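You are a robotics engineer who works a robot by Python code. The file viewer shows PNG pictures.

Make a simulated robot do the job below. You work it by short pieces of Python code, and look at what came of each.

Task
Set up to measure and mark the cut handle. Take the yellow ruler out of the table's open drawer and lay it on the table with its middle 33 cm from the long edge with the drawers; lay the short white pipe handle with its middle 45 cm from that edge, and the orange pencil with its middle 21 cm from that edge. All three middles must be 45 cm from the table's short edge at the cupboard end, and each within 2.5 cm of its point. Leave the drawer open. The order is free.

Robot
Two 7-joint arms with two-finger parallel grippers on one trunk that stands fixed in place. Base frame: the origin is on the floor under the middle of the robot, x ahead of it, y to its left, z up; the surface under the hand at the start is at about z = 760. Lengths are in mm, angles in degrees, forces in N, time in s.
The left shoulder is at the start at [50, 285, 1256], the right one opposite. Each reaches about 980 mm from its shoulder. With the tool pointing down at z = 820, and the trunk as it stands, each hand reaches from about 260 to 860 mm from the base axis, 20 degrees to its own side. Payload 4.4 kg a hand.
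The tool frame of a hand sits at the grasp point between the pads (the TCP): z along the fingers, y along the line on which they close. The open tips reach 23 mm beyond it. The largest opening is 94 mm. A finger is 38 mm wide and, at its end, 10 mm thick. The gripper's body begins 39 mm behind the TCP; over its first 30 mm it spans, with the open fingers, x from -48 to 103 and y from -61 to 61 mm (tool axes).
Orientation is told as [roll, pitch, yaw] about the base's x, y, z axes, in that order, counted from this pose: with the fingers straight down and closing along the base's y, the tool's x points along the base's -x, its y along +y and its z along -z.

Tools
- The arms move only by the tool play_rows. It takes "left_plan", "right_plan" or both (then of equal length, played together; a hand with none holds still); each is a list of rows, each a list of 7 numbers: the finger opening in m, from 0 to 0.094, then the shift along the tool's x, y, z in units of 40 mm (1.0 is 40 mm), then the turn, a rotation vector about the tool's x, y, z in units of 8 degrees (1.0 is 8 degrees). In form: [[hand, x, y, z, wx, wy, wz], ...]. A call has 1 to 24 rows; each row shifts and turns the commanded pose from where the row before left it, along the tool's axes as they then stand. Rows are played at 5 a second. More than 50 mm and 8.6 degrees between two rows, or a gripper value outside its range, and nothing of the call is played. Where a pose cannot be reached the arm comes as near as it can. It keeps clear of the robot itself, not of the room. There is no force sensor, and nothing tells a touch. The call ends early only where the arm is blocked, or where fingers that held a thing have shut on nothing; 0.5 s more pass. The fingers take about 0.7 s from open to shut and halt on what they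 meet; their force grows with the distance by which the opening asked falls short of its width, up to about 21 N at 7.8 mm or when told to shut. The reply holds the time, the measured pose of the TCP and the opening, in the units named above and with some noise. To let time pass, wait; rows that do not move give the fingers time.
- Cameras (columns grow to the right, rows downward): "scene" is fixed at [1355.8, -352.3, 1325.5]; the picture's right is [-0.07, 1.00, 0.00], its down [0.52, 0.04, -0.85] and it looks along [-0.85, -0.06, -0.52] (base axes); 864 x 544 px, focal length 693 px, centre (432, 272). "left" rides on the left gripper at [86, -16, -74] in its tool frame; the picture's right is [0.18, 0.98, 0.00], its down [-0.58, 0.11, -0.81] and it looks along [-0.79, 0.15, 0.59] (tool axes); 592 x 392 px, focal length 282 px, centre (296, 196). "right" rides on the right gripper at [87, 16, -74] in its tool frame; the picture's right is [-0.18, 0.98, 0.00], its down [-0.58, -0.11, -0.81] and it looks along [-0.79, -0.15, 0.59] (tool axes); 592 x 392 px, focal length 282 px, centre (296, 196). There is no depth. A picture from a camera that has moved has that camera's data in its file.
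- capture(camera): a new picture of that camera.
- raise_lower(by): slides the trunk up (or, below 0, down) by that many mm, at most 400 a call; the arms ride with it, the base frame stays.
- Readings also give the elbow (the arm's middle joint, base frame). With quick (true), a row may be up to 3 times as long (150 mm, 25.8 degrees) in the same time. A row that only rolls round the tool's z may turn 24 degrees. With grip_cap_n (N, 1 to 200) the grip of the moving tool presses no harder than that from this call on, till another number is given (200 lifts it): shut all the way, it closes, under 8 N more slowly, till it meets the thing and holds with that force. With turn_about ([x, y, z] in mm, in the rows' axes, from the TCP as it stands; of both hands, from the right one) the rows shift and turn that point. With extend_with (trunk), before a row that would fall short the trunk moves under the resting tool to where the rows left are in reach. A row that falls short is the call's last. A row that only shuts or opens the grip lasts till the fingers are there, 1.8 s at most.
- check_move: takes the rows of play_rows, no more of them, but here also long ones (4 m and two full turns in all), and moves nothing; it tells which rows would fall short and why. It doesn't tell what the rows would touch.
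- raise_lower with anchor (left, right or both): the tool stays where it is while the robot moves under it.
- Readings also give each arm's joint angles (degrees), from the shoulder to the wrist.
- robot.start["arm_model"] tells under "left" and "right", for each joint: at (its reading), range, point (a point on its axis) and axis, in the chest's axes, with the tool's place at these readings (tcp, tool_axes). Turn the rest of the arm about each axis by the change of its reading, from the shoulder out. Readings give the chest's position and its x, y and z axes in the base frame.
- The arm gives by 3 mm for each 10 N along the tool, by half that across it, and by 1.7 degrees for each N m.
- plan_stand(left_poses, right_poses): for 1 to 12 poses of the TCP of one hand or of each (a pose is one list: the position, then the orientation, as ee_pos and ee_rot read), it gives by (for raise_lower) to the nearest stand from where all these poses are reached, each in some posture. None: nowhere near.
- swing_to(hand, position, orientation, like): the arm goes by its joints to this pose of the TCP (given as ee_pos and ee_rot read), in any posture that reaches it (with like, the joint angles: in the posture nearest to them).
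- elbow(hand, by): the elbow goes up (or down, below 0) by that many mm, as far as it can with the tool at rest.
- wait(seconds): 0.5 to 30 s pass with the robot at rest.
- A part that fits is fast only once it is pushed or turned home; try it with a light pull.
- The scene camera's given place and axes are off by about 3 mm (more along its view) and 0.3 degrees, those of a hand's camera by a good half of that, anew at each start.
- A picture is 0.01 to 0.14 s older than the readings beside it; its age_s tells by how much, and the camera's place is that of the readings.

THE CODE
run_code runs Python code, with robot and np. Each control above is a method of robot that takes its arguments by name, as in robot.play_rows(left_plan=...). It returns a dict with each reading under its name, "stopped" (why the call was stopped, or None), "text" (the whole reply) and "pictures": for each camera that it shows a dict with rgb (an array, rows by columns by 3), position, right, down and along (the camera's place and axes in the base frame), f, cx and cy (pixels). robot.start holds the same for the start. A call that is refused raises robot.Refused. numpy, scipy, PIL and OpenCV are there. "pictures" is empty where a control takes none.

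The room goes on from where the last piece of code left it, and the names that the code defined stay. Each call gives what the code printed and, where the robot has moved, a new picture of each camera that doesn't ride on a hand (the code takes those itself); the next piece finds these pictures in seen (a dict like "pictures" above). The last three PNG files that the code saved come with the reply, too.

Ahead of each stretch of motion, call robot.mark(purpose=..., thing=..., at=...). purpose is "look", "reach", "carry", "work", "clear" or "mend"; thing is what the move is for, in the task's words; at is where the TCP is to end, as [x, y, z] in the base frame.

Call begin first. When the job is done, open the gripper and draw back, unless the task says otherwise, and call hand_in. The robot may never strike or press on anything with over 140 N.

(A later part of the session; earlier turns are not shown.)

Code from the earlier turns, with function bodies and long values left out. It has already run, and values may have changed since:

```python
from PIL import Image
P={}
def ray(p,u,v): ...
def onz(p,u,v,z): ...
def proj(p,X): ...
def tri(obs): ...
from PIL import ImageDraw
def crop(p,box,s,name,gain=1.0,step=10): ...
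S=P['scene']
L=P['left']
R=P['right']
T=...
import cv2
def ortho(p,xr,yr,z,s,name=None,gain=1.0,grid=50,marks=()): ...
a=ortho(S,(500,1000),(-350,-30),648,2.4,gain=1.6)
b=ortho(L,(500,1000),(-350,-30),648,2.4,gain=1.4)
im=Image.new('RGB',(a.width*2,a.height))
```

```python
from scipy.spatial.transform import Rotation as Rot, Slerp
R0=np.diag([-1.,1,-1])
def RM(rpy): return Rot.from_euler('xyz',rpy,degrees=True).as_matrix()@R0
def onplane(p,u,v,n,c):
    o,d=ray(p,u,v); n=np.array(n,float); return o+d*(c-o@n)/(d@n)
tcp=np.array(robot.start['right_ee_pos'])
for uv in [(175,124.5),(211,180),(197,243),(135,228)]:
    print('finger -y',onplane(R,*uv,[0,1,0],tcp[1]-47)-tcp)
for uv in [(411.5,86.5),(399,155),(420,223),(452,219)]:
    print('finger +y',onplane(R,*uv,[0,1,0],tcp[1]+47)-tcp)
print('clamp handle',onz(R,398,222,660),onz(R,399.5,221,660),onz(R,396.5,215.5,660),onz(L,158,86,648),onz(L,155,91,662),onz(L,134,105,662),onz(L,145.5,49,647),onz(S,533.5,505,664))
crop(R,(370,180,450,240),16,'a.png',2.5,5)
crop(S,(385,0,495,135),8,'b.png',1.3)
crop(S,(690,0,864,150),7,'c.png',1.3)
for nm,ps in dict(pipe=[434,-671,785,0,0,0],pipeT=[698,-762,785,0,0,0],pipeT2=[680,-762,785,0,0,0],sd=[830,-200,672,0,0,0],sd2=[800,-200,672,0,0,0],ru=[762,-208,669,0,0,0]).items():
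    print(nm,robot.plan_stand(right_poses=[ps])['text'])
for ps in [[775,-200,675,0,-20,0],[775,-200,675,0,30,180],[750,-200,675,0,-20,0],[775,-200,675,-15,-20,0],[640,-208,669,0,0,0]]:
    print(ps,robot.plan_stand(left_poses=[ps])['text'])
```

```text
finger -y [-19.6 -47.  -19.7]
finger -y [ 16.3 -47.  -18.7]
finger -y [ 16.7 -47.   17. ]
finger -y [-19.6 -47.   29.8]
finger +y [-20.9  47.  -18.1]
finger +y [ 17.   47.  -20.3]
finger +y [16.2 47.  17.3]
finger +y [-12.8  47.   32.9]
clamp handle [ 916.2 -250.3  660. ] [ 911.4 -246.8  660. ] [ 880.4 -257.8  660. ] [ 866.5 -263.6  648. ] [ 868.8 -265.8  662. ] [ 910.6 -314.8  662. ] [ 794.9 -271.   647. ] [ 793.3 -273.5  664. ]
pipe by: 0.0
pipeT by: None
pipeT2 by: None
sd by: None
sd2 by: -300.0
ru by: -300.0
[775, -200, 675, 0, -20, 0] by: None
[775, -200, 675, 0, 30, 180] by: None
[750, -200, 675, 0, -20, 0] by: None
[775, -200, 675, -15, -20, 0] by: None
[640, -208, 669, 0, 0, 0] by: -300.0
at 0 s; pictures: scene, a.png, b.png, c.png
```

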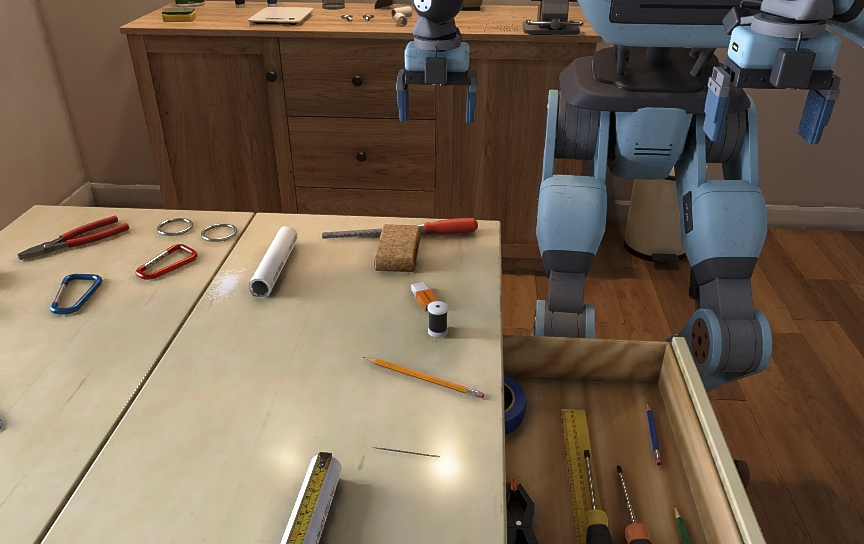

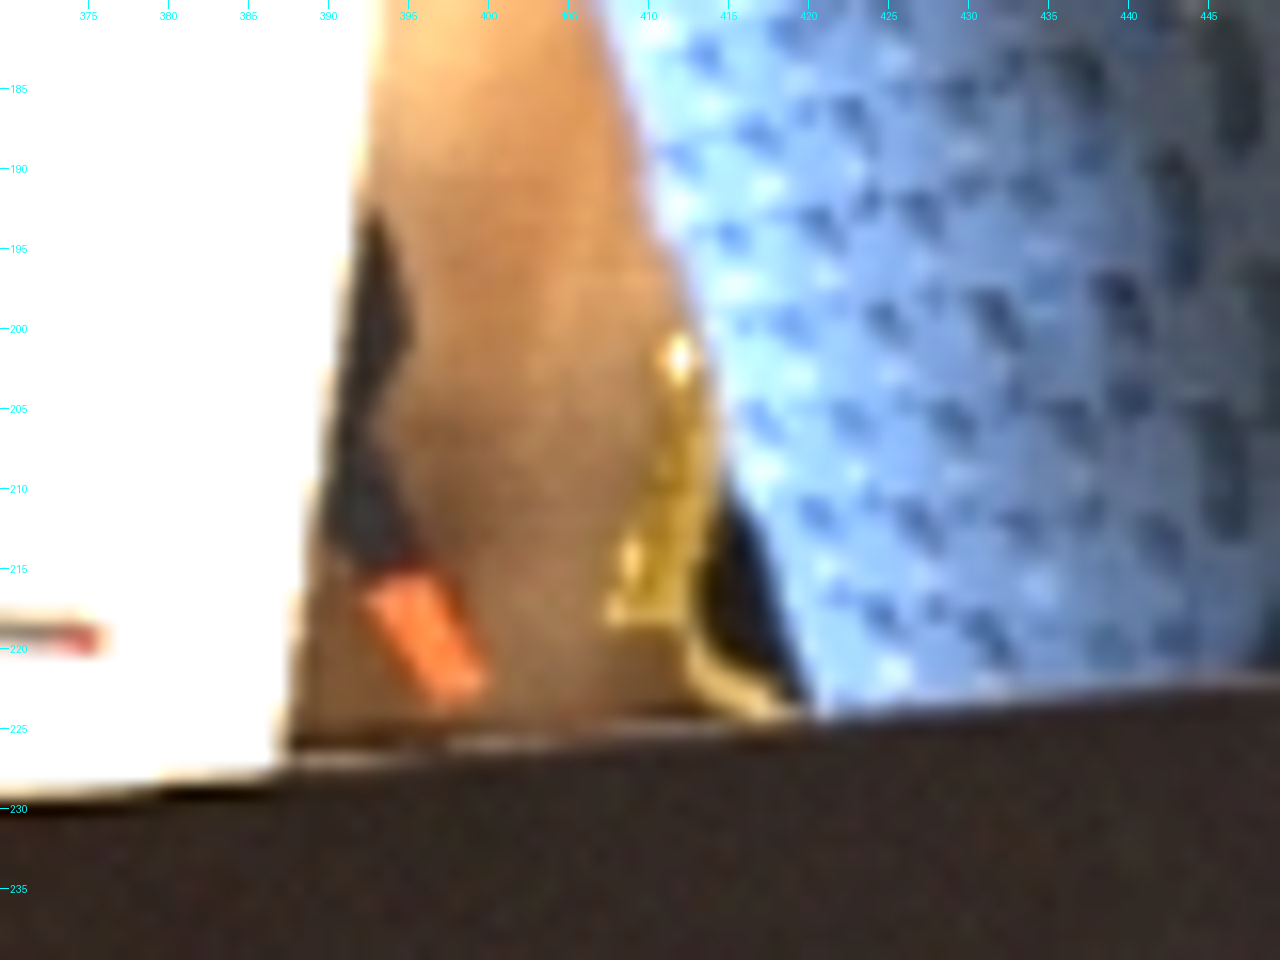

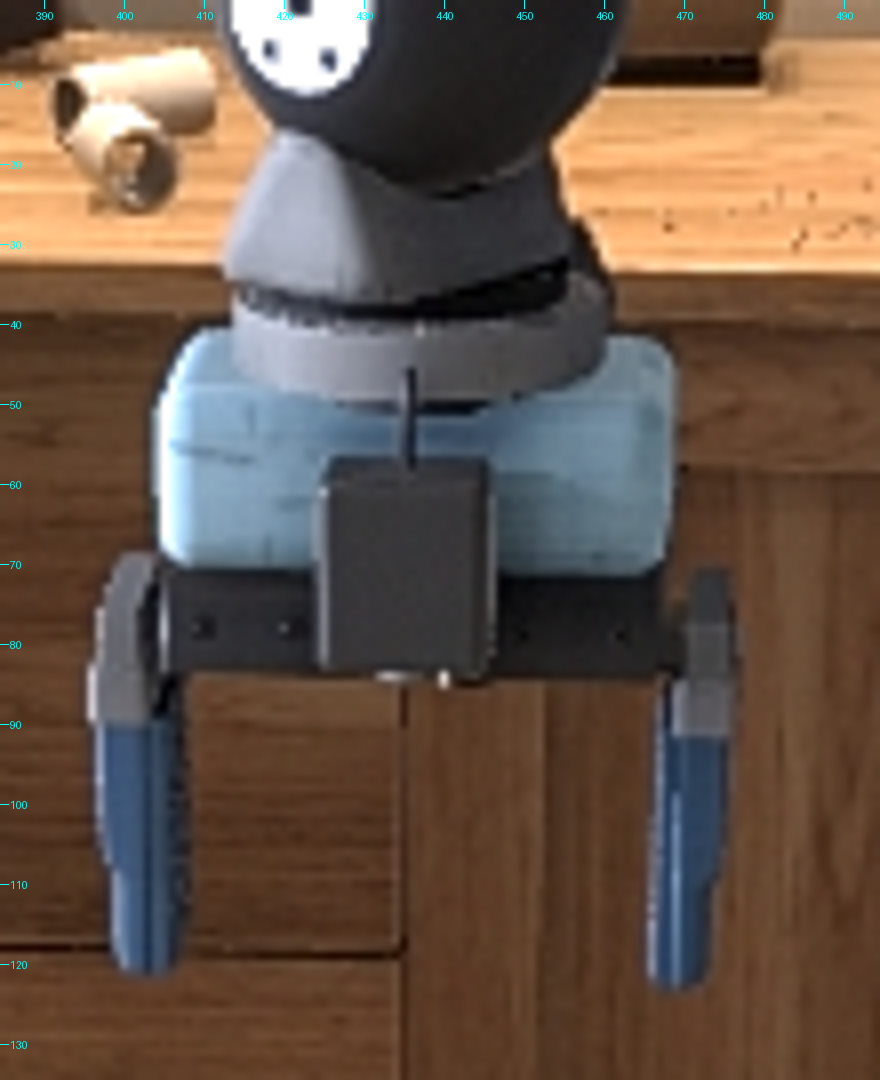

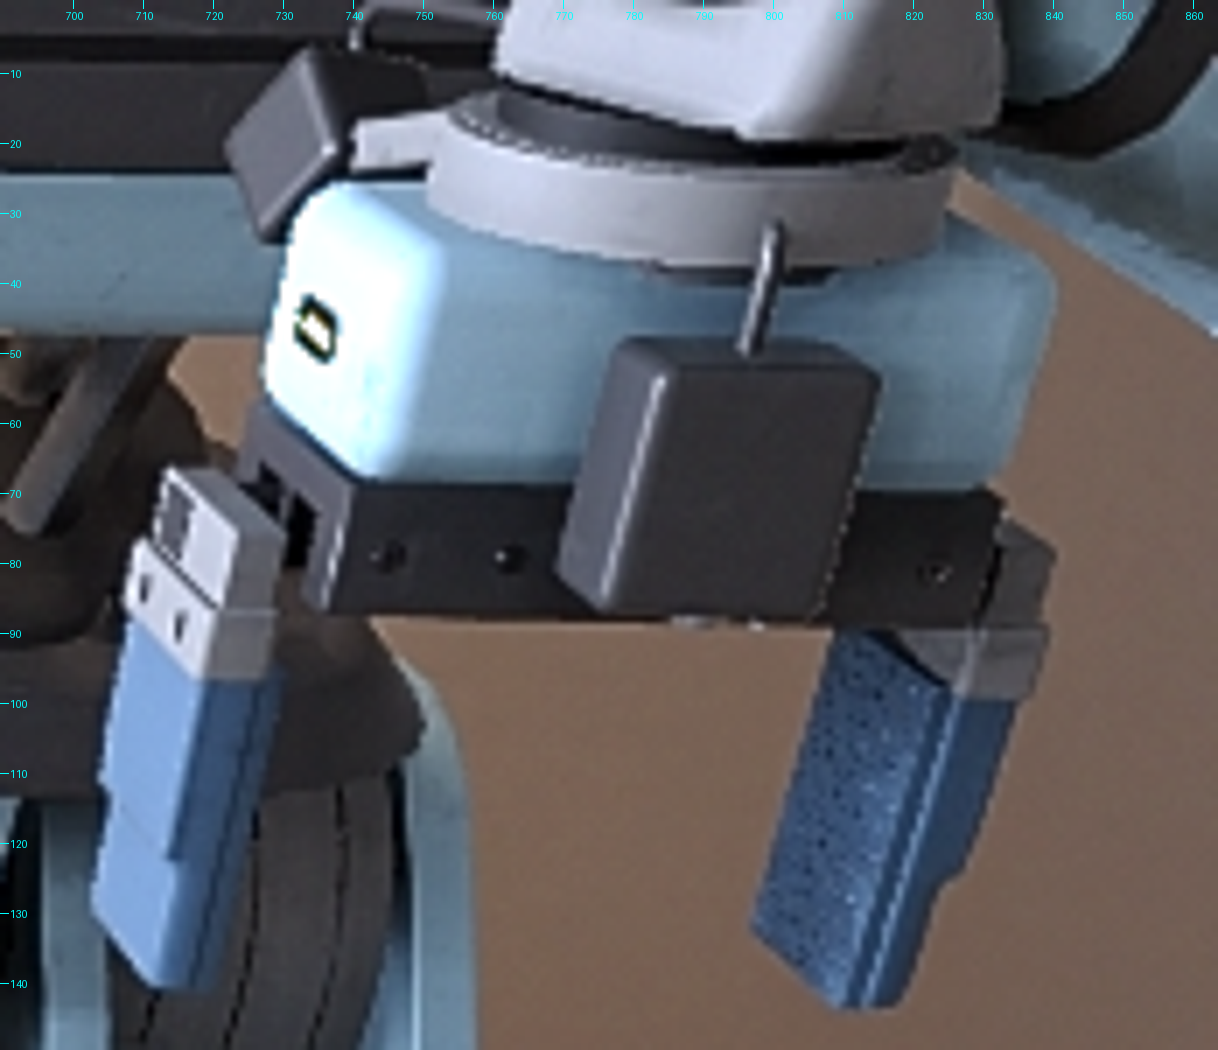

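```python
AM=robot.start['arm_model']
def fk(side,q):
    m=AM[side];pts=np.array(m['point'],float);ax=np.array(m['axis'],float)
    Rr=np.eye(3);t=np.zeros(3);out=[]
    for i in range(7):
        out.append(Rr@pts[i]+t)
        Ri=Rot.from_rotvec(ax[i]/np.linalg.norm(ax[i])*np.radians(q[i]-m['at'][i])).as_matrix()
        t=Rr@(pts[i]-Ri@pts[i])+t;Rr=Rr@Ri
    return Rr@np.array(m['tcp'])+t,Rr@np.array(m['tool_axes']).T,np.array(out)
for e in [2,10,15,20,25,30,40]:
    q=list(AM['right']['at']);q[3]=e;_,_,o=fk('right',q);print(e,np.linalg.norm(o[5]-o[1]))
def rel(p0,Ra,p1,Rb,g):
    d=Ra.T@(np.array(p1,float)-p0)/40;w=np.degrees(Rot.from_matrix(Ra.T@Rb).as_rotvec())/8
    return [g/1000]+list(map(float,d))+list(map(float,w))
for x in [640,660,680,700,720]:
    tgt=[x,-644,785]
    r=robot.check_move(right_plan=[rel(tcp,RM([0,0,0]),tgt,RM([0,0,0]),90)])
    print(x,np.linalg.norm(np.array(tgt)+[0,0,162]-[50,-285,1257]),r['text'])
for ps in [[698,-762,785,0,-10,0],[698,-762,785,0,-15,0],[698,-762,785,-10,-10,0],[698,-762,785,-15,0,0],[670,-762,785,0,0,0],[660,-762,785,0,0,0],[830,-200,672,0,-10,0],[830,-200,672,0,-15,0],[815,-200,672,0,0,0],[815,-200,672,0,-6,0],[700,-644,782,0,0,0]]:
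    w=np.array(ps[:3])-162*RM(ps[3:])[:,2]
    r=robot.plan_stand(right_poses=[ps])
    print(ps,r['text'],np.linalg.norm(w[:2]-[50,-285]).round(),w[2].round())
lt=np.array(robot.start['left_ee_pos'])
for d in [(19,-47,-23),(19,-57,-23),(-19,-57,-23),(19,47,-23),(-19,47,-23),(19,57,-23)]: print(d,proj(S,lt+d),proj(S,tcp+d),proj(R,tcp+d),proj(L,lt+d))
```

```text
2 820.5914950110251
10 820.3790836530053
15 818.217029188418
20 814.4983886603474
25 809.2302536154143
30 802.4226709366447
40 784.2440091597542
640 757.0211357683482 every row is in reach
660 772.7101655860365 every row is in reach
680 788.5943190259488 every row is in reach
700 804.6620408593908 every row is in reach
720 820.9025520730216 every row is in reach
[698, -762, 785, 0, -10, 0] by: None 782.0 945.0
[698, -762, 785, 0, -15, 0] by: -300.0 771.0 941.0
[698, -762, 785, -10, -10, 0] by: -300.0 766.0 942.0
[698, -762, 785, -15, 0, 0] by: None 781.0 941.0
[670, -762, 785, 0, 0, 0] by: None 782.0 947.0
[660, -762, 785, 0, 0, 0] by: -300.0 774.0 947.0
[830, -200, 672, 0, -10, 0] by: -300.0 757.0 832.0
[830, -200, 672, 0, -15, 0] by: -300.0 743.0 828.0
[815, -200, 672, 0, 0, 0] by: -300.0 770.0 834.0
[815, -200, 672, 0, -6, 0] by: -300.0 753.0 833.0
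[700, -644, 782, 0, 0, 0] by: -300.0 743.0 944.0
(19, -47, -23) [725.  136.2] [407.  116.6] [214.6 176.9] [193.1 156.3]
(19, -57, -23) [715.7 136. ] [400.6 116.4] [197.1 179.1] [171.4 153.6]
(-19, -57, -23) [706.5 124.3] [403.3 108.7] [156.3 123.8] [154.1  81.8]
(19, 47, -23) [813.4 138.5] [466.9 118. ] [397.4 153.9] [376.4 179.2]
(-19, 47, -23) [800.1 126.6] [467.6 110.2] [407.7  83.4] [413.  122.9]
(19, 57, -23) [822.8 138.7] [473.3 118.2] [419.1 151.2] [393.9 181.3]
at 0 s; pictures: scene
```

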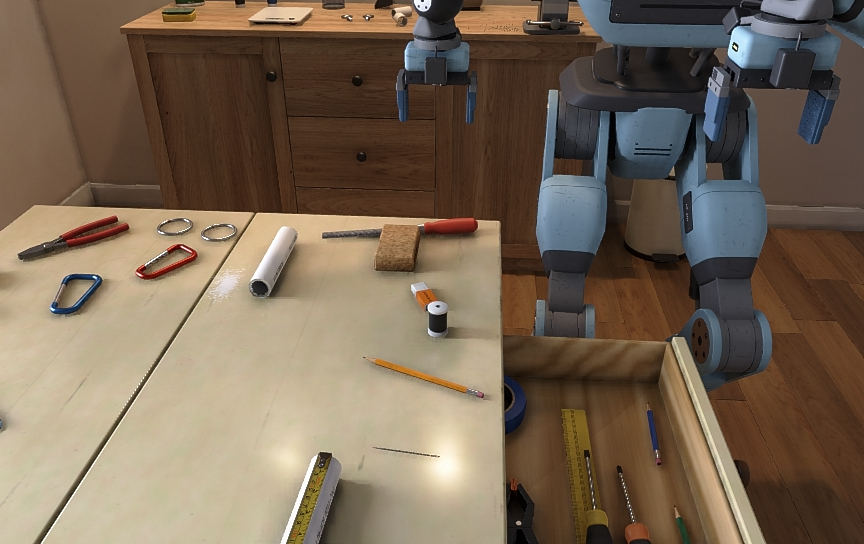

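```python
def shot(cam,n=4):
    acc=[];rs=[]
    for i in range(n):
        r=robot.capture(camera=cam);acc.append(r['pictures'][cam]);rs.append(r)
    p=dict(acc[-1]);p['rgb']=np.mean([a['rgb'] for a in acc],0).round().astype('uint8')
    for k in ['position','right','down','along']: p[k]=np.mean([a[k] for a in acc],0)
    p['cam']=cam;p['r']={k:v for k,v in rs[-1].items() if k!='pictures'}
    return p
V={}
V['S0']=shot('scene');V['L0']=shot('left');V['R0']=shot('right')
print(V['R0']['r'])
def tiles(items,name,half=14,s=12,gain=1.0,cols=5):
    W=(2*half+1)*s;rows=(len(items)+cols-1)//cols
    out=Image.new('RGB',(W*min(cols,len(items)),W*rows))
    for i,it in enumerate(items):
        lab,p,u,v=it[:4];g=it[4] if len(it)>4 else gain
        u0,v0=int(round(u))-half,int(round(v))-half
        a=np.clip(p['rgb'].astype(float)*g,0,255).astype('uint8')
        im=Image.fromarray(a).crop((u0,v0,u0+2*half+1,v0+2*half+1)).resize((W,W),Image.BICUBIC)
        d=ImageDraw.Draw(im);x,y=(u-u0+.5)*s,(v-v0+.5)*s
        for dx,dy in[(1,0),(-1,0),(0,1),(0,-1)]: d.line([x+dx*s*.5,y+dy*s*.5,x+dx*s*2,y+dy*s*2],fill=(0,255,0))
        d.text((3,3),f'{lab} {u:.1f},{v:.1f}',fill=(0,255,255));d.rectangle([0,0,W-1,W-1],outline=(0,0,0))
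        out.paste(im,((i%cols)*W,(i//cols)*W))
    out.save(name)
crop(V['S0'],(20,195,260,325),7,'a.png')
crop(V['S0'],(310,210,510,345),8,'b.png')
crop(V['R0'],(0,60,140,245),7,'c.png')
```

```text
{'stopped': None, 'text': 'taken', 'taken': ''}
at 0 s; pictures: a.png, b.png, c.png
```

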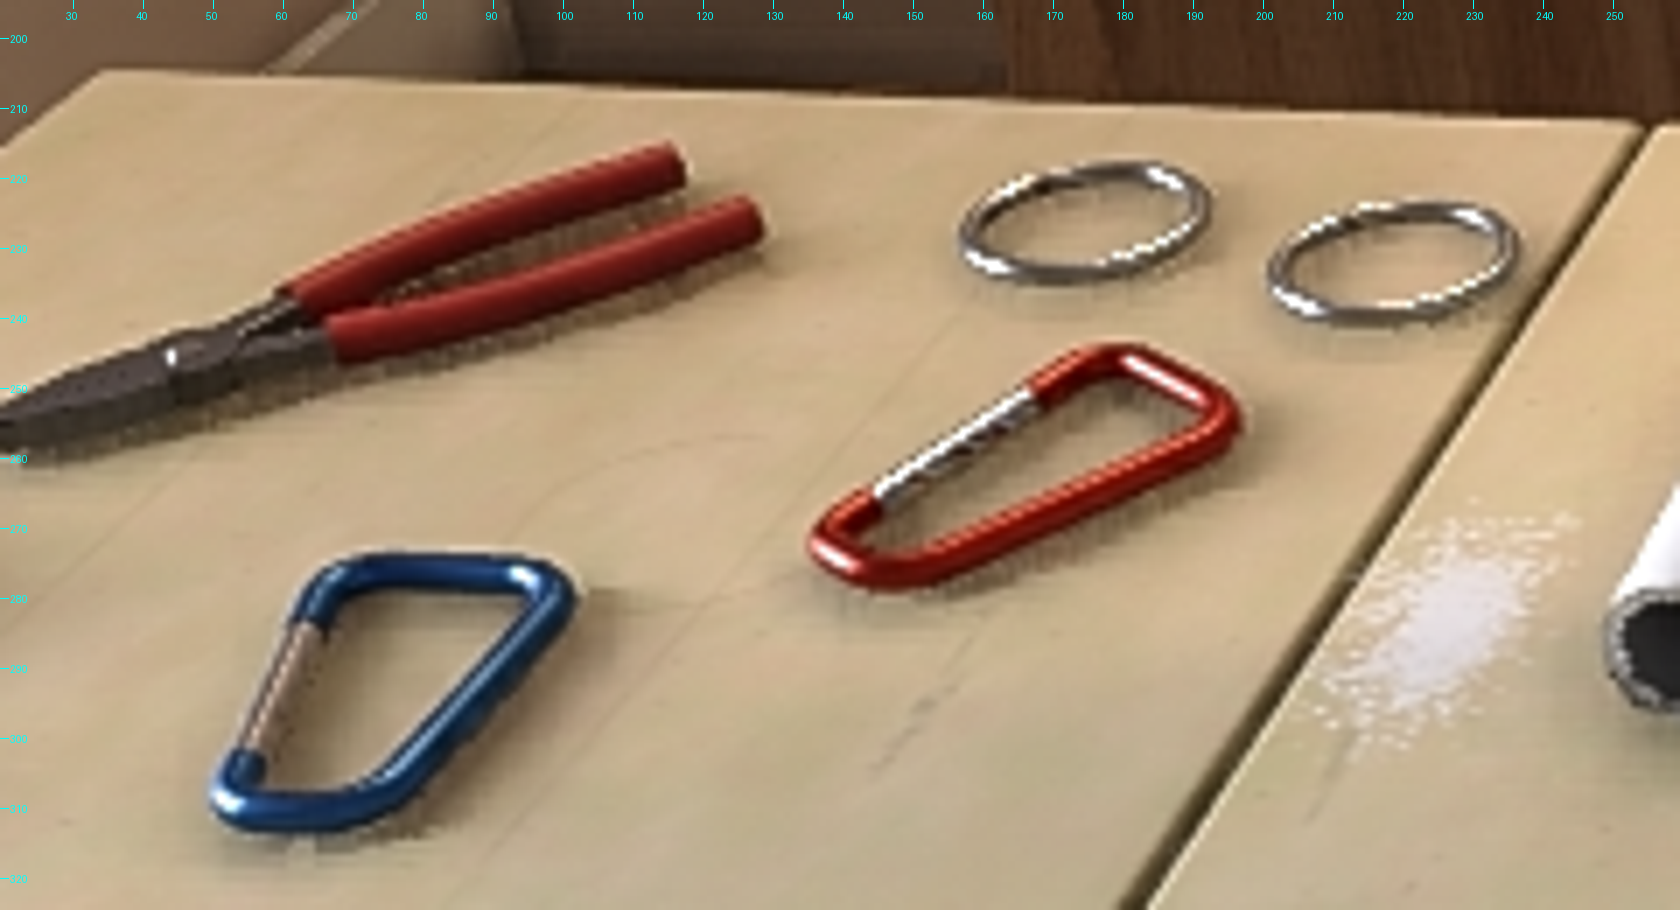

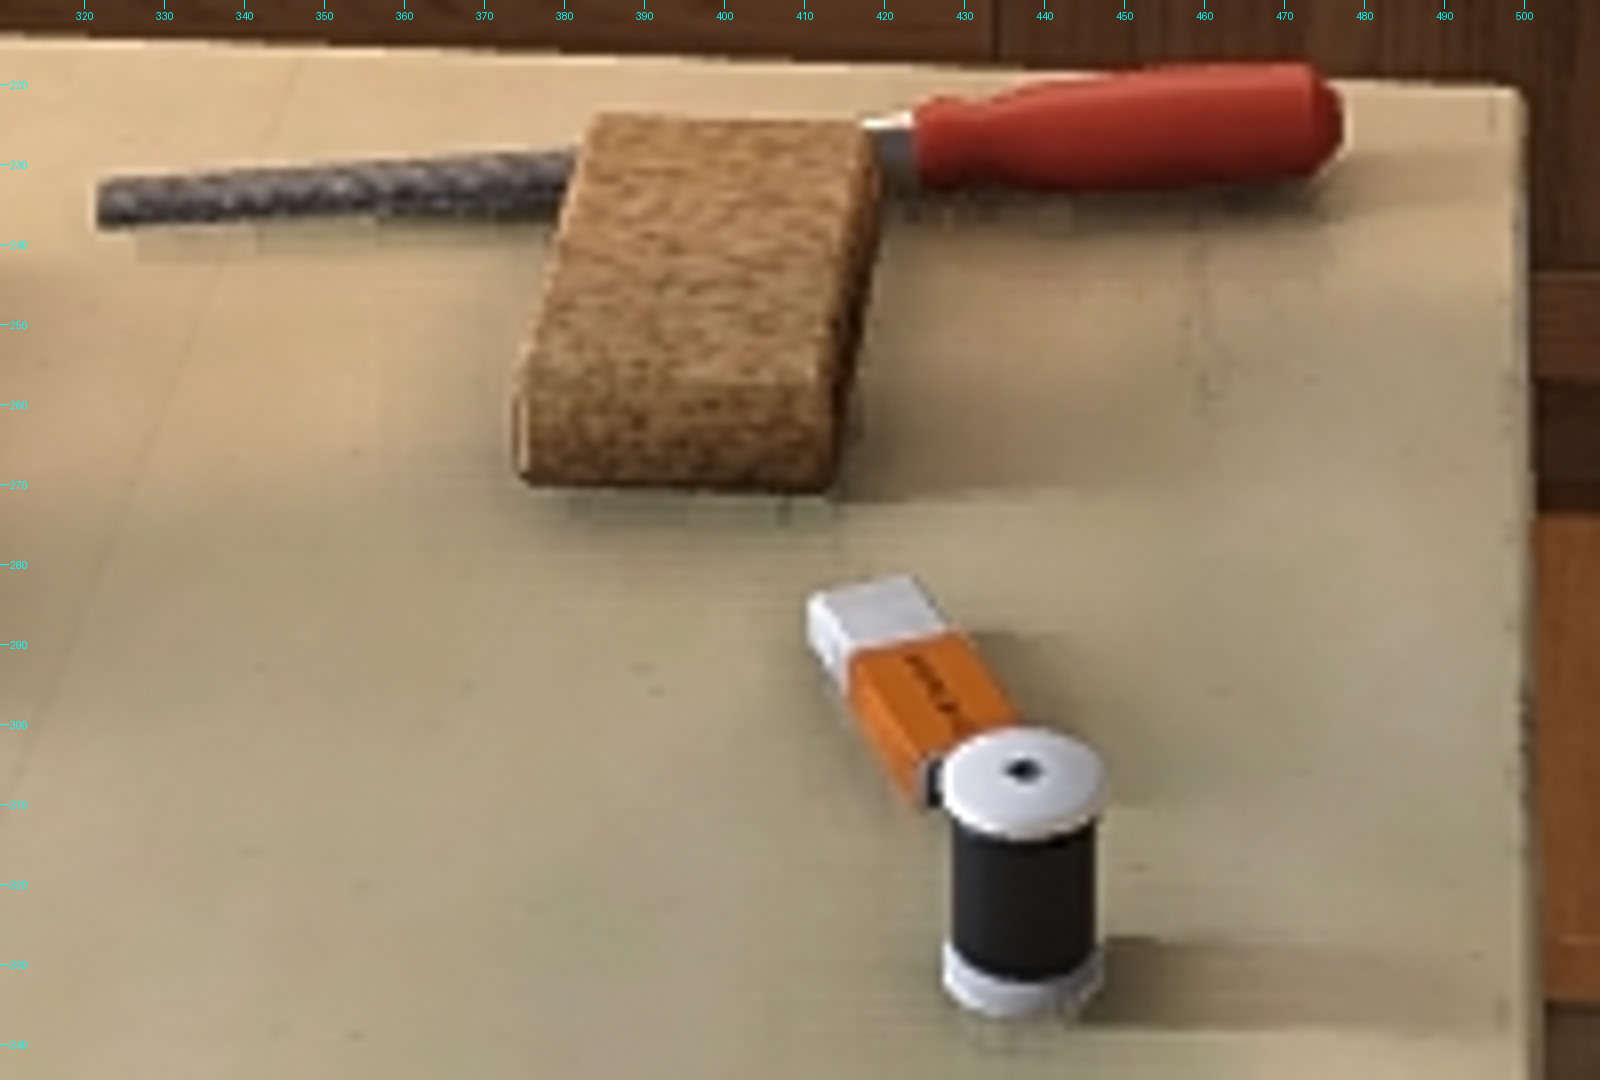

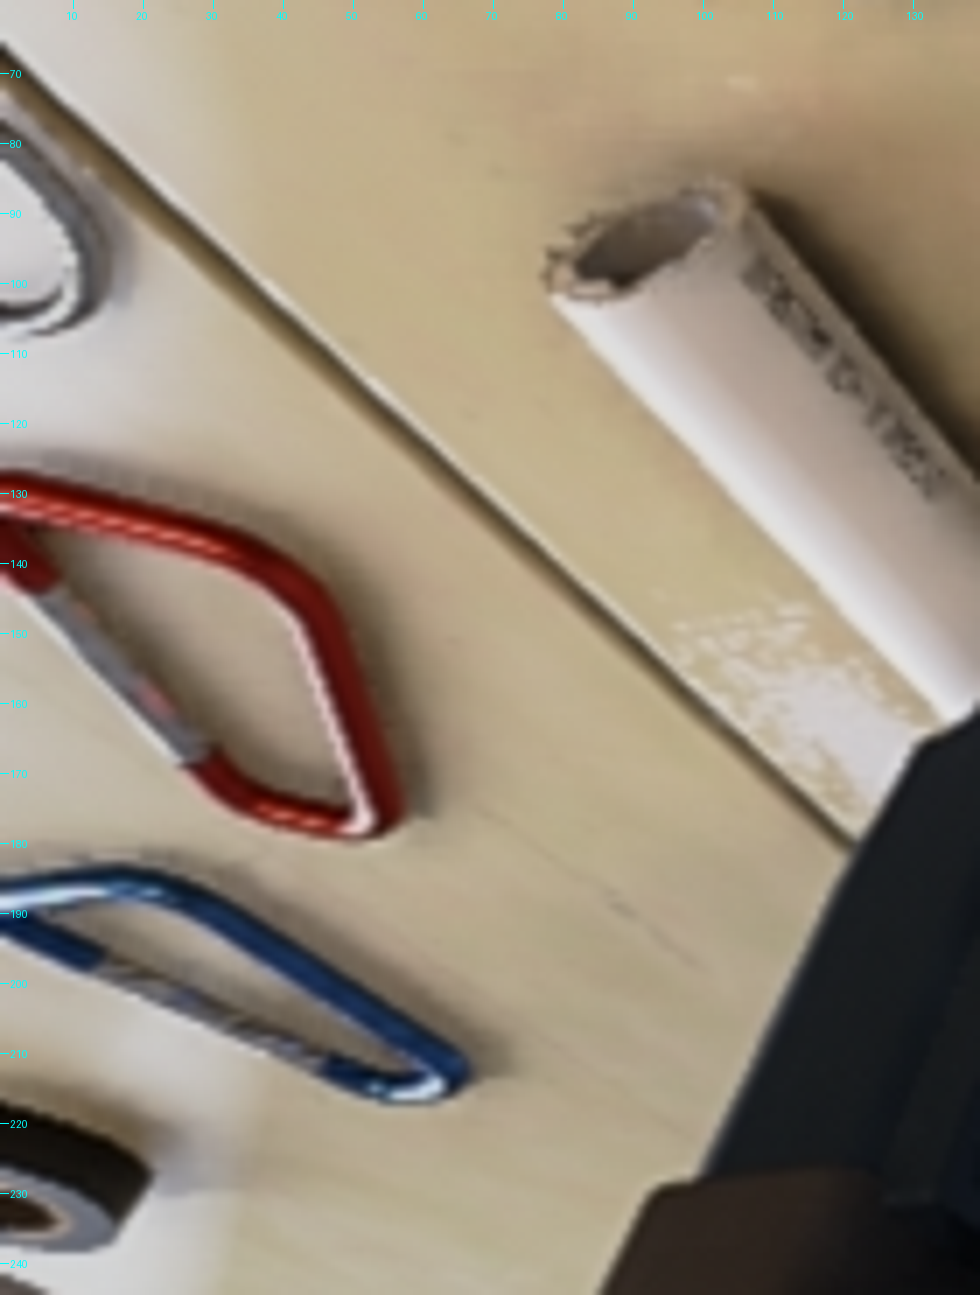

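```python
from scipy.optimize import least_squares
OBS={
'pen_fer':{'S0':(466.3,389.8),'L0':(25.2,10.3),'R0':(366.3,218.7)},
'pen_tip':{'S0':(362.5,357),'R0':(293.3,210.8)},
'spool':{'S0':(437.2,305.6),'R0':(342,202.4)},
'needle1':{'S0':(439.5,456),'L0':(49,84.7)},
'osd_tip':{'S0':(618,465.3),'L0':(208,10)},
'green_tip':{'S0':(674.3,504.5),'L0':(244.3,53)},
'green_cone':{'S0':(678,517.3),'L0':(244.3,64.5)},
'blue_fer':{'S0':(657.2,458.3),'L0':(242.6,6.7)},
'clamp_piv':{'S0':(518,522.5),'L0':(134.5,67.2)},
'ysd_blk':{'S0':(586.5,457),'L0':(181,3)},
'osd_blk':{'S0':(619.7,472.5),'L0':(208.5,20.8)},
'file_end':{'S0':(321.7,234.7),'R0':(116.3,51.5)},
'er_a':{'S0':(416.5,290.8),'R0':(311.3,155.7)},
'er_b':{'S0':(428.8,288.2),'R0':(323,149)},
'er_c':{'S0':(424.8,304),'R0':(324,169.3)},
'red_a':{'S0':(167.3,251.2),'R0':(5.7,143.7)},
'red_b':{'S0':(144.4,265.6),'R0':(27.7,168)},
'blue_a':{'S0':(64.2,283.8),'R0':(13.8,197.3)},
'blue_b':{'S0':(55,302.5),'R0':(45.5,211.8)},
'scuff':{'S0':(151.5,295.3),'R0':(88.5,189)},
'file_fer':{'S0':(423.7,228),'R0':(272,2)},
}
del OBS['file_fer']
FIX=[]  # (view, X, u, v, sigma)
for d,uv in [((19,-52,-23),(402.5,121.2)),((19,52,-23),(469,123))]: FIX.append(('S0',tcp+d,*uv,1.0))
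for d,uv in [((19,-52,-23),(715,141)),((19,52,-23),(813,143.5))]: FIX.append(('S0',lt+d,*uv,1.3))
ZP={}
def corr(p,e):
    B=np.array([p['right'],p['down'],p['along']]).T
    U,_,Vt=np.linalg.svd(B);B=U@Vt
    B2=B@Rot.from_rotvec(np.radians(e[:3])).as_matrix()
    q=dict(p);q['right'],q['down'],q['along']=B2.T;q['position']=p['position']+B@e[3:6]
    q['cx']=p['cx']-.5;q['cy']=p['cy']-.5
    return q
CI={'scene':0,'left':1,'right':2}
def ba(usefix=True,verbose=True):
    global E,C,PT
    names=[k for k in OBS if len(OBS[k])>1]
    X0=[tri([(V[v],*uv) for v,uv in OBS[k].items()])[0] for k in names]
    def res(x):
        e=x[:18].reshape(3,6);X=x[18:].reshape(-1,3)
        c={k:corr(p,e[CI[p['cam']]]) for k,p in V.items()}
        r=list(e[0]/[.3,.3,.3,3,3,6])+list(e[1]/[.18,.18,.18,1.8,1.8,2.5])+list(e[2]/[.18,.18,.18,1.8,1.8,2.5])
        for k,Xk in zip(names,X):
            for v,uv in OBS[k].items(): r+=list((proj(c[v],Xk)-uv)/.5)
        if usefix:
            for v,Xk,u,w,s in FIX: r+=list((proj(c[v],Xk)-[u,w])/s)
        return np.array(r)
    s=least_squares(res,np.r_[np.zeros(18),np.ravel(X0)],loss='soft_l1',f_scale=2)
    E=s.x[:18].reshape(3,6);PT=dict(zip(names,s.x[18:].reshape(-1,3)))
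    C={k:corr(p,E[CI[p['cam']]]) for k,p in V.items()}
    print('cost',round(s.cost,1));print(np.round(E,2).tolist())
    if verbose:
        for k in names: print(k,PT[k],[ (v,(proj(C[v],PT[k])-uv).round(1).tolist()) for v,uv in OBS[k].items()])
        for v,Xk,u,w,s_ in FIX: print('fix',v,proj(C[v],Xk)-[u,w])
ba(False,False);print(PT['needle1'],PT['scuff'],PT['green_tip'],onz(C['S0'],499.5,220.5,PT['scuff'][2]))
ba();print(onz(C['S0'],499.5,220.5,PT['scuff'][2]))
```

```text
cost 4.5
[[0.33, -0.02, -0.17, 1.78, -1.66, -6.48], [0.01, -0.1, -0.03, -0.87, -0.06, -0.68], [0.06, -0.04, 0.07, 0.27, -0.74, 1.1]]
[ 812.6 -381.2  762.3] [ 520.1 -834.6  760.4] [766.1 -98.5 655.5] [ 229.1 -310.4  760.4]
cost 5.4
[[0.3, -0.06, -0.06, 2.43, -0.66, -6.95], [0.02, -0.08, -0.04, -1.04, -0.34, 0.37], [0.07, -0.07, 0.07, 0.53, -1.15, 1.3]]
pen_fer [ 704.4 -355.5  764.3] [('S0', [0.1, -0.2]), ('L0', [0.2, 0.0]), ('R0', [-0.5, -0.0])]
pen_tip [ 649.6 -493.4  763.9] [('S0', [0.0, 0.0]), ('R0', [-0.0, 0.0])]
spool [ 580.5 -400.1  803.4] [('S0', [0.0, 0.0]), ('R0', [-0.0, 0.0])]
needle1 [ 813.5 -381.4  761.1] [('S0', [0.1, 0.1]), ('L0', [-0.2, 0.0])]
osd_tip [ 709.  -157.3  654.1] [('S0', [-0.2, -0.1]), ('L0', [0.3, 0.1])]
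green_tip [767.2 -98.7 653.6] [('S0', [-0.1, -0.0]), ('L0', [0.2, 0.1])]
green_cone [787.5 -98.7 655.1] [('S0', [0.2, 0.0]), ('L0', [-0.3, -0.1])]
blue_fer [ 694.  -104.4  655.1] [('S0', [0.1, 0.0]), ('L0', [-0.1, -0.0])]
clamp_piv [ 820.6 -289.8  669. ] [('S0', [-0.0, -0.0]), ('L0', [0.0, 0.0])]
ysd_blk [ 704.  -196.9  660.5] [('S0', [0.3, 0.1]), ('L0', [-0.4, -0.1])]
osd_blk [ 723.7 -157.5  656.7] [('S0', [0.0, 0.0]), ('L0', [-0.0, -0.0])]
file_end [ 314.4 -619.1  762.1] [('S0', [-0.0, -0.0]), ('R0', [0.0, -0.0])]
er_a [ 497.5 -436.7  772.4] [('S0', [-0.2, -0.0]), ('R0', [0.2, -0.0])]
er_b [ 488.  -418.8  771.7] [('S0', [0.0, 0.0]), ('R0', [-0.0, 0.0])]
er_c [ 531.1 -421.6  772. ] [('S0', [-0.2, -0.0]), ('R0', [0.2, -0.0])]
red_a [ 399.  -859.2  766.8] [('S0', [-0.1, -0.1]), ('R0', [0.1, -0.1])]
red_b [ 447.8 -876.5  767. ] [('S0', [-0.0, -0.0]), ('R0', [0.0, -0.0])]
blue_a [ 509.5 -975.4  766.5] [('S0', [0.0, 0.1]), ('R0', [-0.1, 0.1])]
blue_b [ 560.2 -961.6  766.7] [('S0', [0.0, 0.0]), ('R0', [-0.0, 0.0])]
scuff [ 520.2 -835.1  759.6] [('S0', [-0.0, -0.0]), ('R0', [0.0, -0.0])]
fix S0 [ 0.3 -0. ]
fix S0 [-0.3 -0.2]
fix S0 [0.7 0.4]
fix S0 [-0.5  0.5]
[ 231.6 -310.4  759.6]
at 0 s; pictures: none, as the robot has not moved
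```

```python
S=C['S0'];L=C['L0'];R=C['R0'];ZT=760
def edges(S):
    g=S['rgb'].astype(float).sum(2)
    A=[]
    for u in list(range(45,240,15))+list(range(270,430,15))+[482,492]:
        v0=int(205+(u-35)*15.5/464.5);col=g[v0-5:v0+6,u-2:u+3].mean(1);d=np.diff(col);i=d.argmax();w=d[max(i-1,0):i+2].clip(0)
        v=v0-5+.5+(np.arange(max(i-1,0),i+2)*w).sum()/w.sum();A.append(onz(S,u,v,ZT-1))
    A=np.array(A);print('short edge',np.polyfit(A[:,1],A[:,0],1)*[1000,1],A[[0,8,14,20,-1]])
    print('long edge',onz(S,500.3,230,ZT-1),onz(S,501.5,300,ZT-1),onz(S,505.8,540,ZT-1))
edges(S)
print('R edge',onz(R,410,60,759),onz(R,388,222,759),'L edge',onz(L,61.5,0,759),onz(L,116,132,759))
print('seam',onz(S,255,212.5,759),onz(S,181.5,324,759),onz(R,0,68,759),onz(R,120,179,759))
print('pipe',onz(S,259,287.7,776),onz(R,91.5,94,776),onz(S,261,297.3,760),onz(S,248.6,287,776),onz(S,269.5,288,776))
print('pencil',onz(S,362.5,357,763.7),onz(S,483.3,395,763.7))
print('ruler',onz(S,561,408.7,653),onz(S,584,409.3,653),onz(S,575.5,543,653),onz(S,600,508,653),onz(R,407.6,218.3,653))
print('ysd tip',onz(S,586,450,659),'neck',tri([(S,594,511),(L,186.3,63)])[0],'end',onz(L,194,114,667))
print('clamp',onz(R,400,222.3,667),onz(R,396,215,667),onz(L,158,86,651))
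print('long pipe',onz(S,325,452.5,793))
print('drawer inner',onz(S,657.5,382,651),onz(S,666,343,720),onz(L,250,154,720),onz(L,230,127.5,651),tri([(S,684,336.5),(R,587,110)]))
a=ortho(S,(500,1000),(-350,-30),653,2.4,gain=1.6);b=ortho(L,(500,1000),(-350,-30),664,2.4,gain=1.4)
im=Image.new('RGB',(a.width*2,a.height));im.paste(a,(0,0));im.paste(b,(a.width,0));im.save('b.png')
```

```text
short edge [ -0.7 229.4] [[  229.9 -1168.4   759. ]
 [  230.2  -934.5   759. ]
 [  230.2  -706.1   759. ]
 [  230.   -538.1   759. ]
 [  230.1  -323.9   759. ]]
long edge [ 267.5 -309.2  759. ] [ 492.5 -309.7  759. ] [ 915.8 -310.4  759. ]
R edge [ 383.7 -310.9  759. ] [ 735.5 -308.8  759. ] L edge [ 686.7 -310.1  759. ] [ 897.5 -312.   759. ]
seam [ 231.9 -762.2  759. ] [ 588.4 -762.1  759. ] [ 307.8 -762.6  759. ] [ 506.6 -762.7  759. ]
pipe [ 512.3 -670.3  776. ] [ 347.2 -670.9  776. ] [ 513.8 -668.9  760. ] [ 511.6 -686.4  776. ] [ 511.9 -654.5  776. ]
pencil [ 649.4 -493.4  763.7] [ 712.1 -334.6  763.7]
ruler [ 606.  -221.1  653. ] [ 604.8 -188.6  653. ] [ 831.1 -223.5  653. ] [ 778.8 -188.9  653. ] [ 912.  -223.6  653. ]
ysd tip [ 690.  -196.2  659. ] neck [ 796.4 -199.1  667.3] end [ 908.  -196.3  667. ]
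clamp [ 905.5 -247.4  667. ] [ 864.9 -261.8  667. ] [ 865.2 -263.6  651. ]
long pipe [ 848.2 -499.4  793. ]
drawer inner [534.  -71.5 651. ] [528.8 -69.7 720. ] [949.8 -72.8 720. ] [ 944.8 -124.7  651. ] (array([523.8, -45. , 729. ]), [array([-0.3,  0.2]), array([0.5, 0. ])])
at 0 s; pictures: b.png
```

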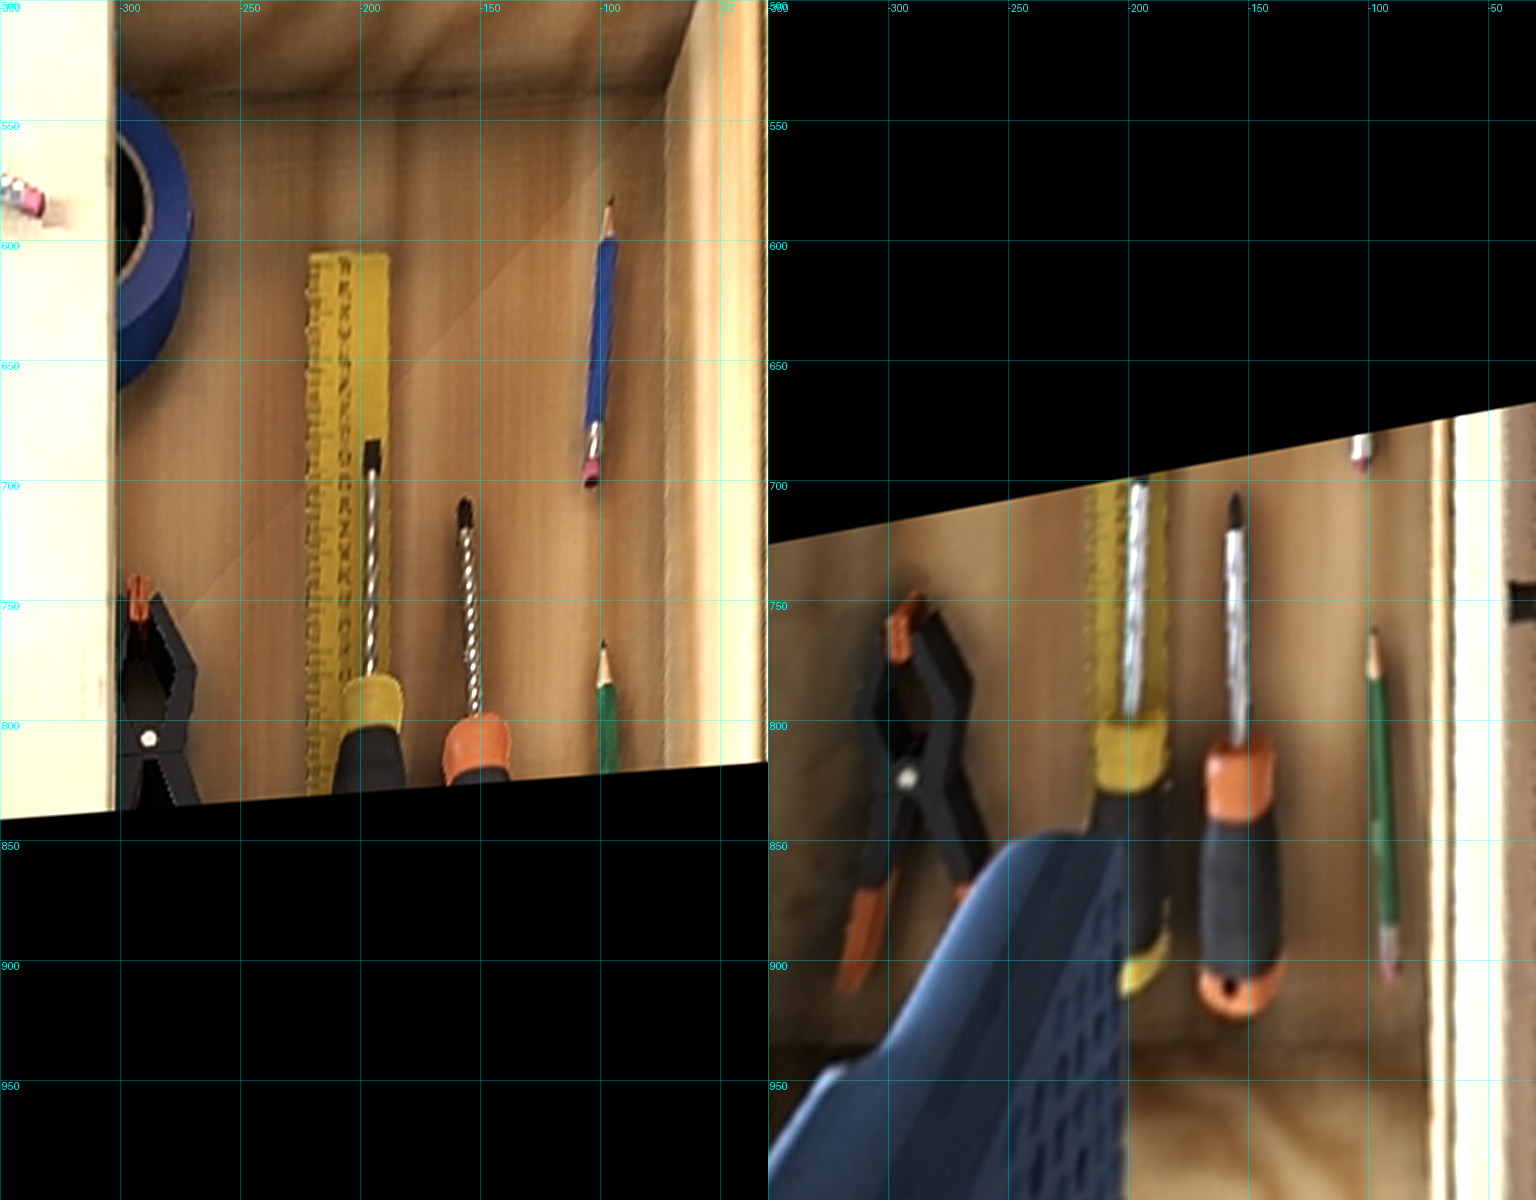

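```python
LAST=robot.start
def cur(side='right'): return np.array(LAST[side+'_ee_pos'],float),RM(LAST[side+'_ee_rot'])
def show(r):
    global LAST;LAST=r
    print({k:r[k] for k in r if k.startswith('right') or k in('stopped','clock','chest position','left_ee_pos')})
    if r['stopped']: print(r['text'])
def dense(pts,rad):
    pts=[np.array(p,float) for p in pts];out=[pts[0]]
    for i in range(1,len(pts)-1):
        a,b,c=pts[i-1:i+2];la,lc=np.linalg.norm(a-b),np.linalg.norm(c-b)
        ra=min(rad,la*(.8 if i==1 else .5));rc=min(rad,lc*(.8 if i==len(pts)-2 else .5))
        p,q=b+(a-b)*ra/la,b+(c-b)*rc/lc
        for t in np.linspace(0,1,25): out.append((1-t)**2*p+2*t*(1-t)*b+t*t*q)
    out.append(pts[-1]);out=np.array(out)
    s=np.r_[0,np.cumsum(np.linalg.norm(np.diff(out,axis=0),axis=1))]
    return out,s
def path(p0,Ra,pts,Rb,g0,g1=None,rad=50,v=42,w=7.5,rot=(0,1),gr=(0,1),acc=2.,dec=2.5,n=None):
    """poses along a rounded polyline, eased at both ends; turn and opening spread over parts of the way"""
    g1=g0 if g1 is None else g1
    out,s=dense([p0]+list(pts),rad);Ln=s[-1]
    rv=Rot.from_matrix(Ra.T@Rb).as_rotvec();ang=np.degrees(np.linalg.norm(rv))
    u=np.linspace(0,1,1001);fr=np.clip((u-rot[0])/(rot[1]-rot[0]),0,1)
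    tau=np.r_[0,np.cumsum(np.maximum(np.diff(u)*Ln/v,np.diff(fr)*ang/w))]
    n=n or int(np.ceil(tau[-1]+(acc+dec)/2))
    t=np.linspace(0,n,n*50+1);vel=np.minimum(1,np.minimum(t/max(acc,1e-6),(n-t)/max(dec,1e-6)));c=np.cumsum(vel);c=(c-c[0])/(c[-1]-c[0])
    res=[]
    for k in range(1,n+1):
        uu=np.interp(c[k*50]*tau[-1],tau,u)
        p=np.array([np.interp(uu*Ln,s,out[:,j]) for j in range(3)])
        res.append((p,Ra@Rot.from_rotvec(rv*np.interp(uu,u,fr)).as_matrix(),g1 if uu>=gr[0] else g0))
    return res
def rows(p0,Ra,poses):
    out=[]
    for p,Rb,g in poses: out.append(rel(p0,Ra,p,Rb,g));p0,Ra=np.array(p,float),Rb
    return out
def go(poses,start=None,check=True,**kw):
    global CMD
    p0,Ra=start or cur();pl=rows(p0,Ra,poses)
    if check:
        t=robot.check_move(right_plan=pl)['text']
        if 'every row is in reach' not in t: print(t);return None
    r=robot.play_rows(right_plan=pl,**kw);show(r);CMD=(np.array(poses[-1][0],float),poses[-1][1]);print(len(pl),'rows; aim',CMD[0]);return r
tgt=[428,-670.5,1020]
robot.mark(purpose='reach',thing='short white pipe handle',at=[428,-670.5,789])
r=go(path(*cur(),[tgt],RM([0,-10,0]),94,62))
print(r['text'])
V['R1']=shot('right');V['S1']=shot('scene')
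crop(V['R1'],(0,0,592,260),3,'a.png',step=20)
```

```text
{'stopped': None, 'clock': 2.4, 'left_ee_pos': [588.5, -37.7, 1079.2], 'right_ee_pos': [428.4, -670.8, 1020.4], 'right_ee_rot': [0.1, -10.0, 0.1], 'right_grip_width': 61.8, 'right_joint angles': [2.8, 110.2, -32.7, 105.9, 102.8, -47.1, 6.0], 'right_elbow': [60.7, -680.8, 1390.8], "right joints allow a turn about the tool's z of": [200.0, -180.0], 'chest position': [-0.0, -0.1, 1257.3]}
10 rows; aim [ 428.  -670.5 1020. ]
clock: 2.4
left_ee_pos: [588.5, -37.7, 1079.2]
left_ee_rot: [0.0, 0.0, 0.0]
left_grip_width: 93.8
left_joint angles: [63.8, 3.5, -57.5, 85.7, 58.5, -115.2, 67.3]
left_elbow: [433.5, 291.9, 1081.6]
right_ee_pos: [428.4, -670.8, 1020.4]
right_ee_rot: [0.1, -10.0, 0.1]
right_grip_width: 61.8
right_joint angles: [2.8, 110.2, -32.7, 105.9, 102.8, -47.1, 6.0]
right_elbow: [60.7, -680.8, 1390.8]
right joints allow a turn about the tool's z of: [200.0, -180.0]
trunk travel left (down, up): [-336.0, 228.0]
chest position: [-0.0, -0.1, 1257.3]
chest axes: [[1.0, 0.0, 0.0], [0.0, 1.0, 0.0], [0.0, 0.0, 1.0]]
at 2 s; pictures: scene, a.png
```

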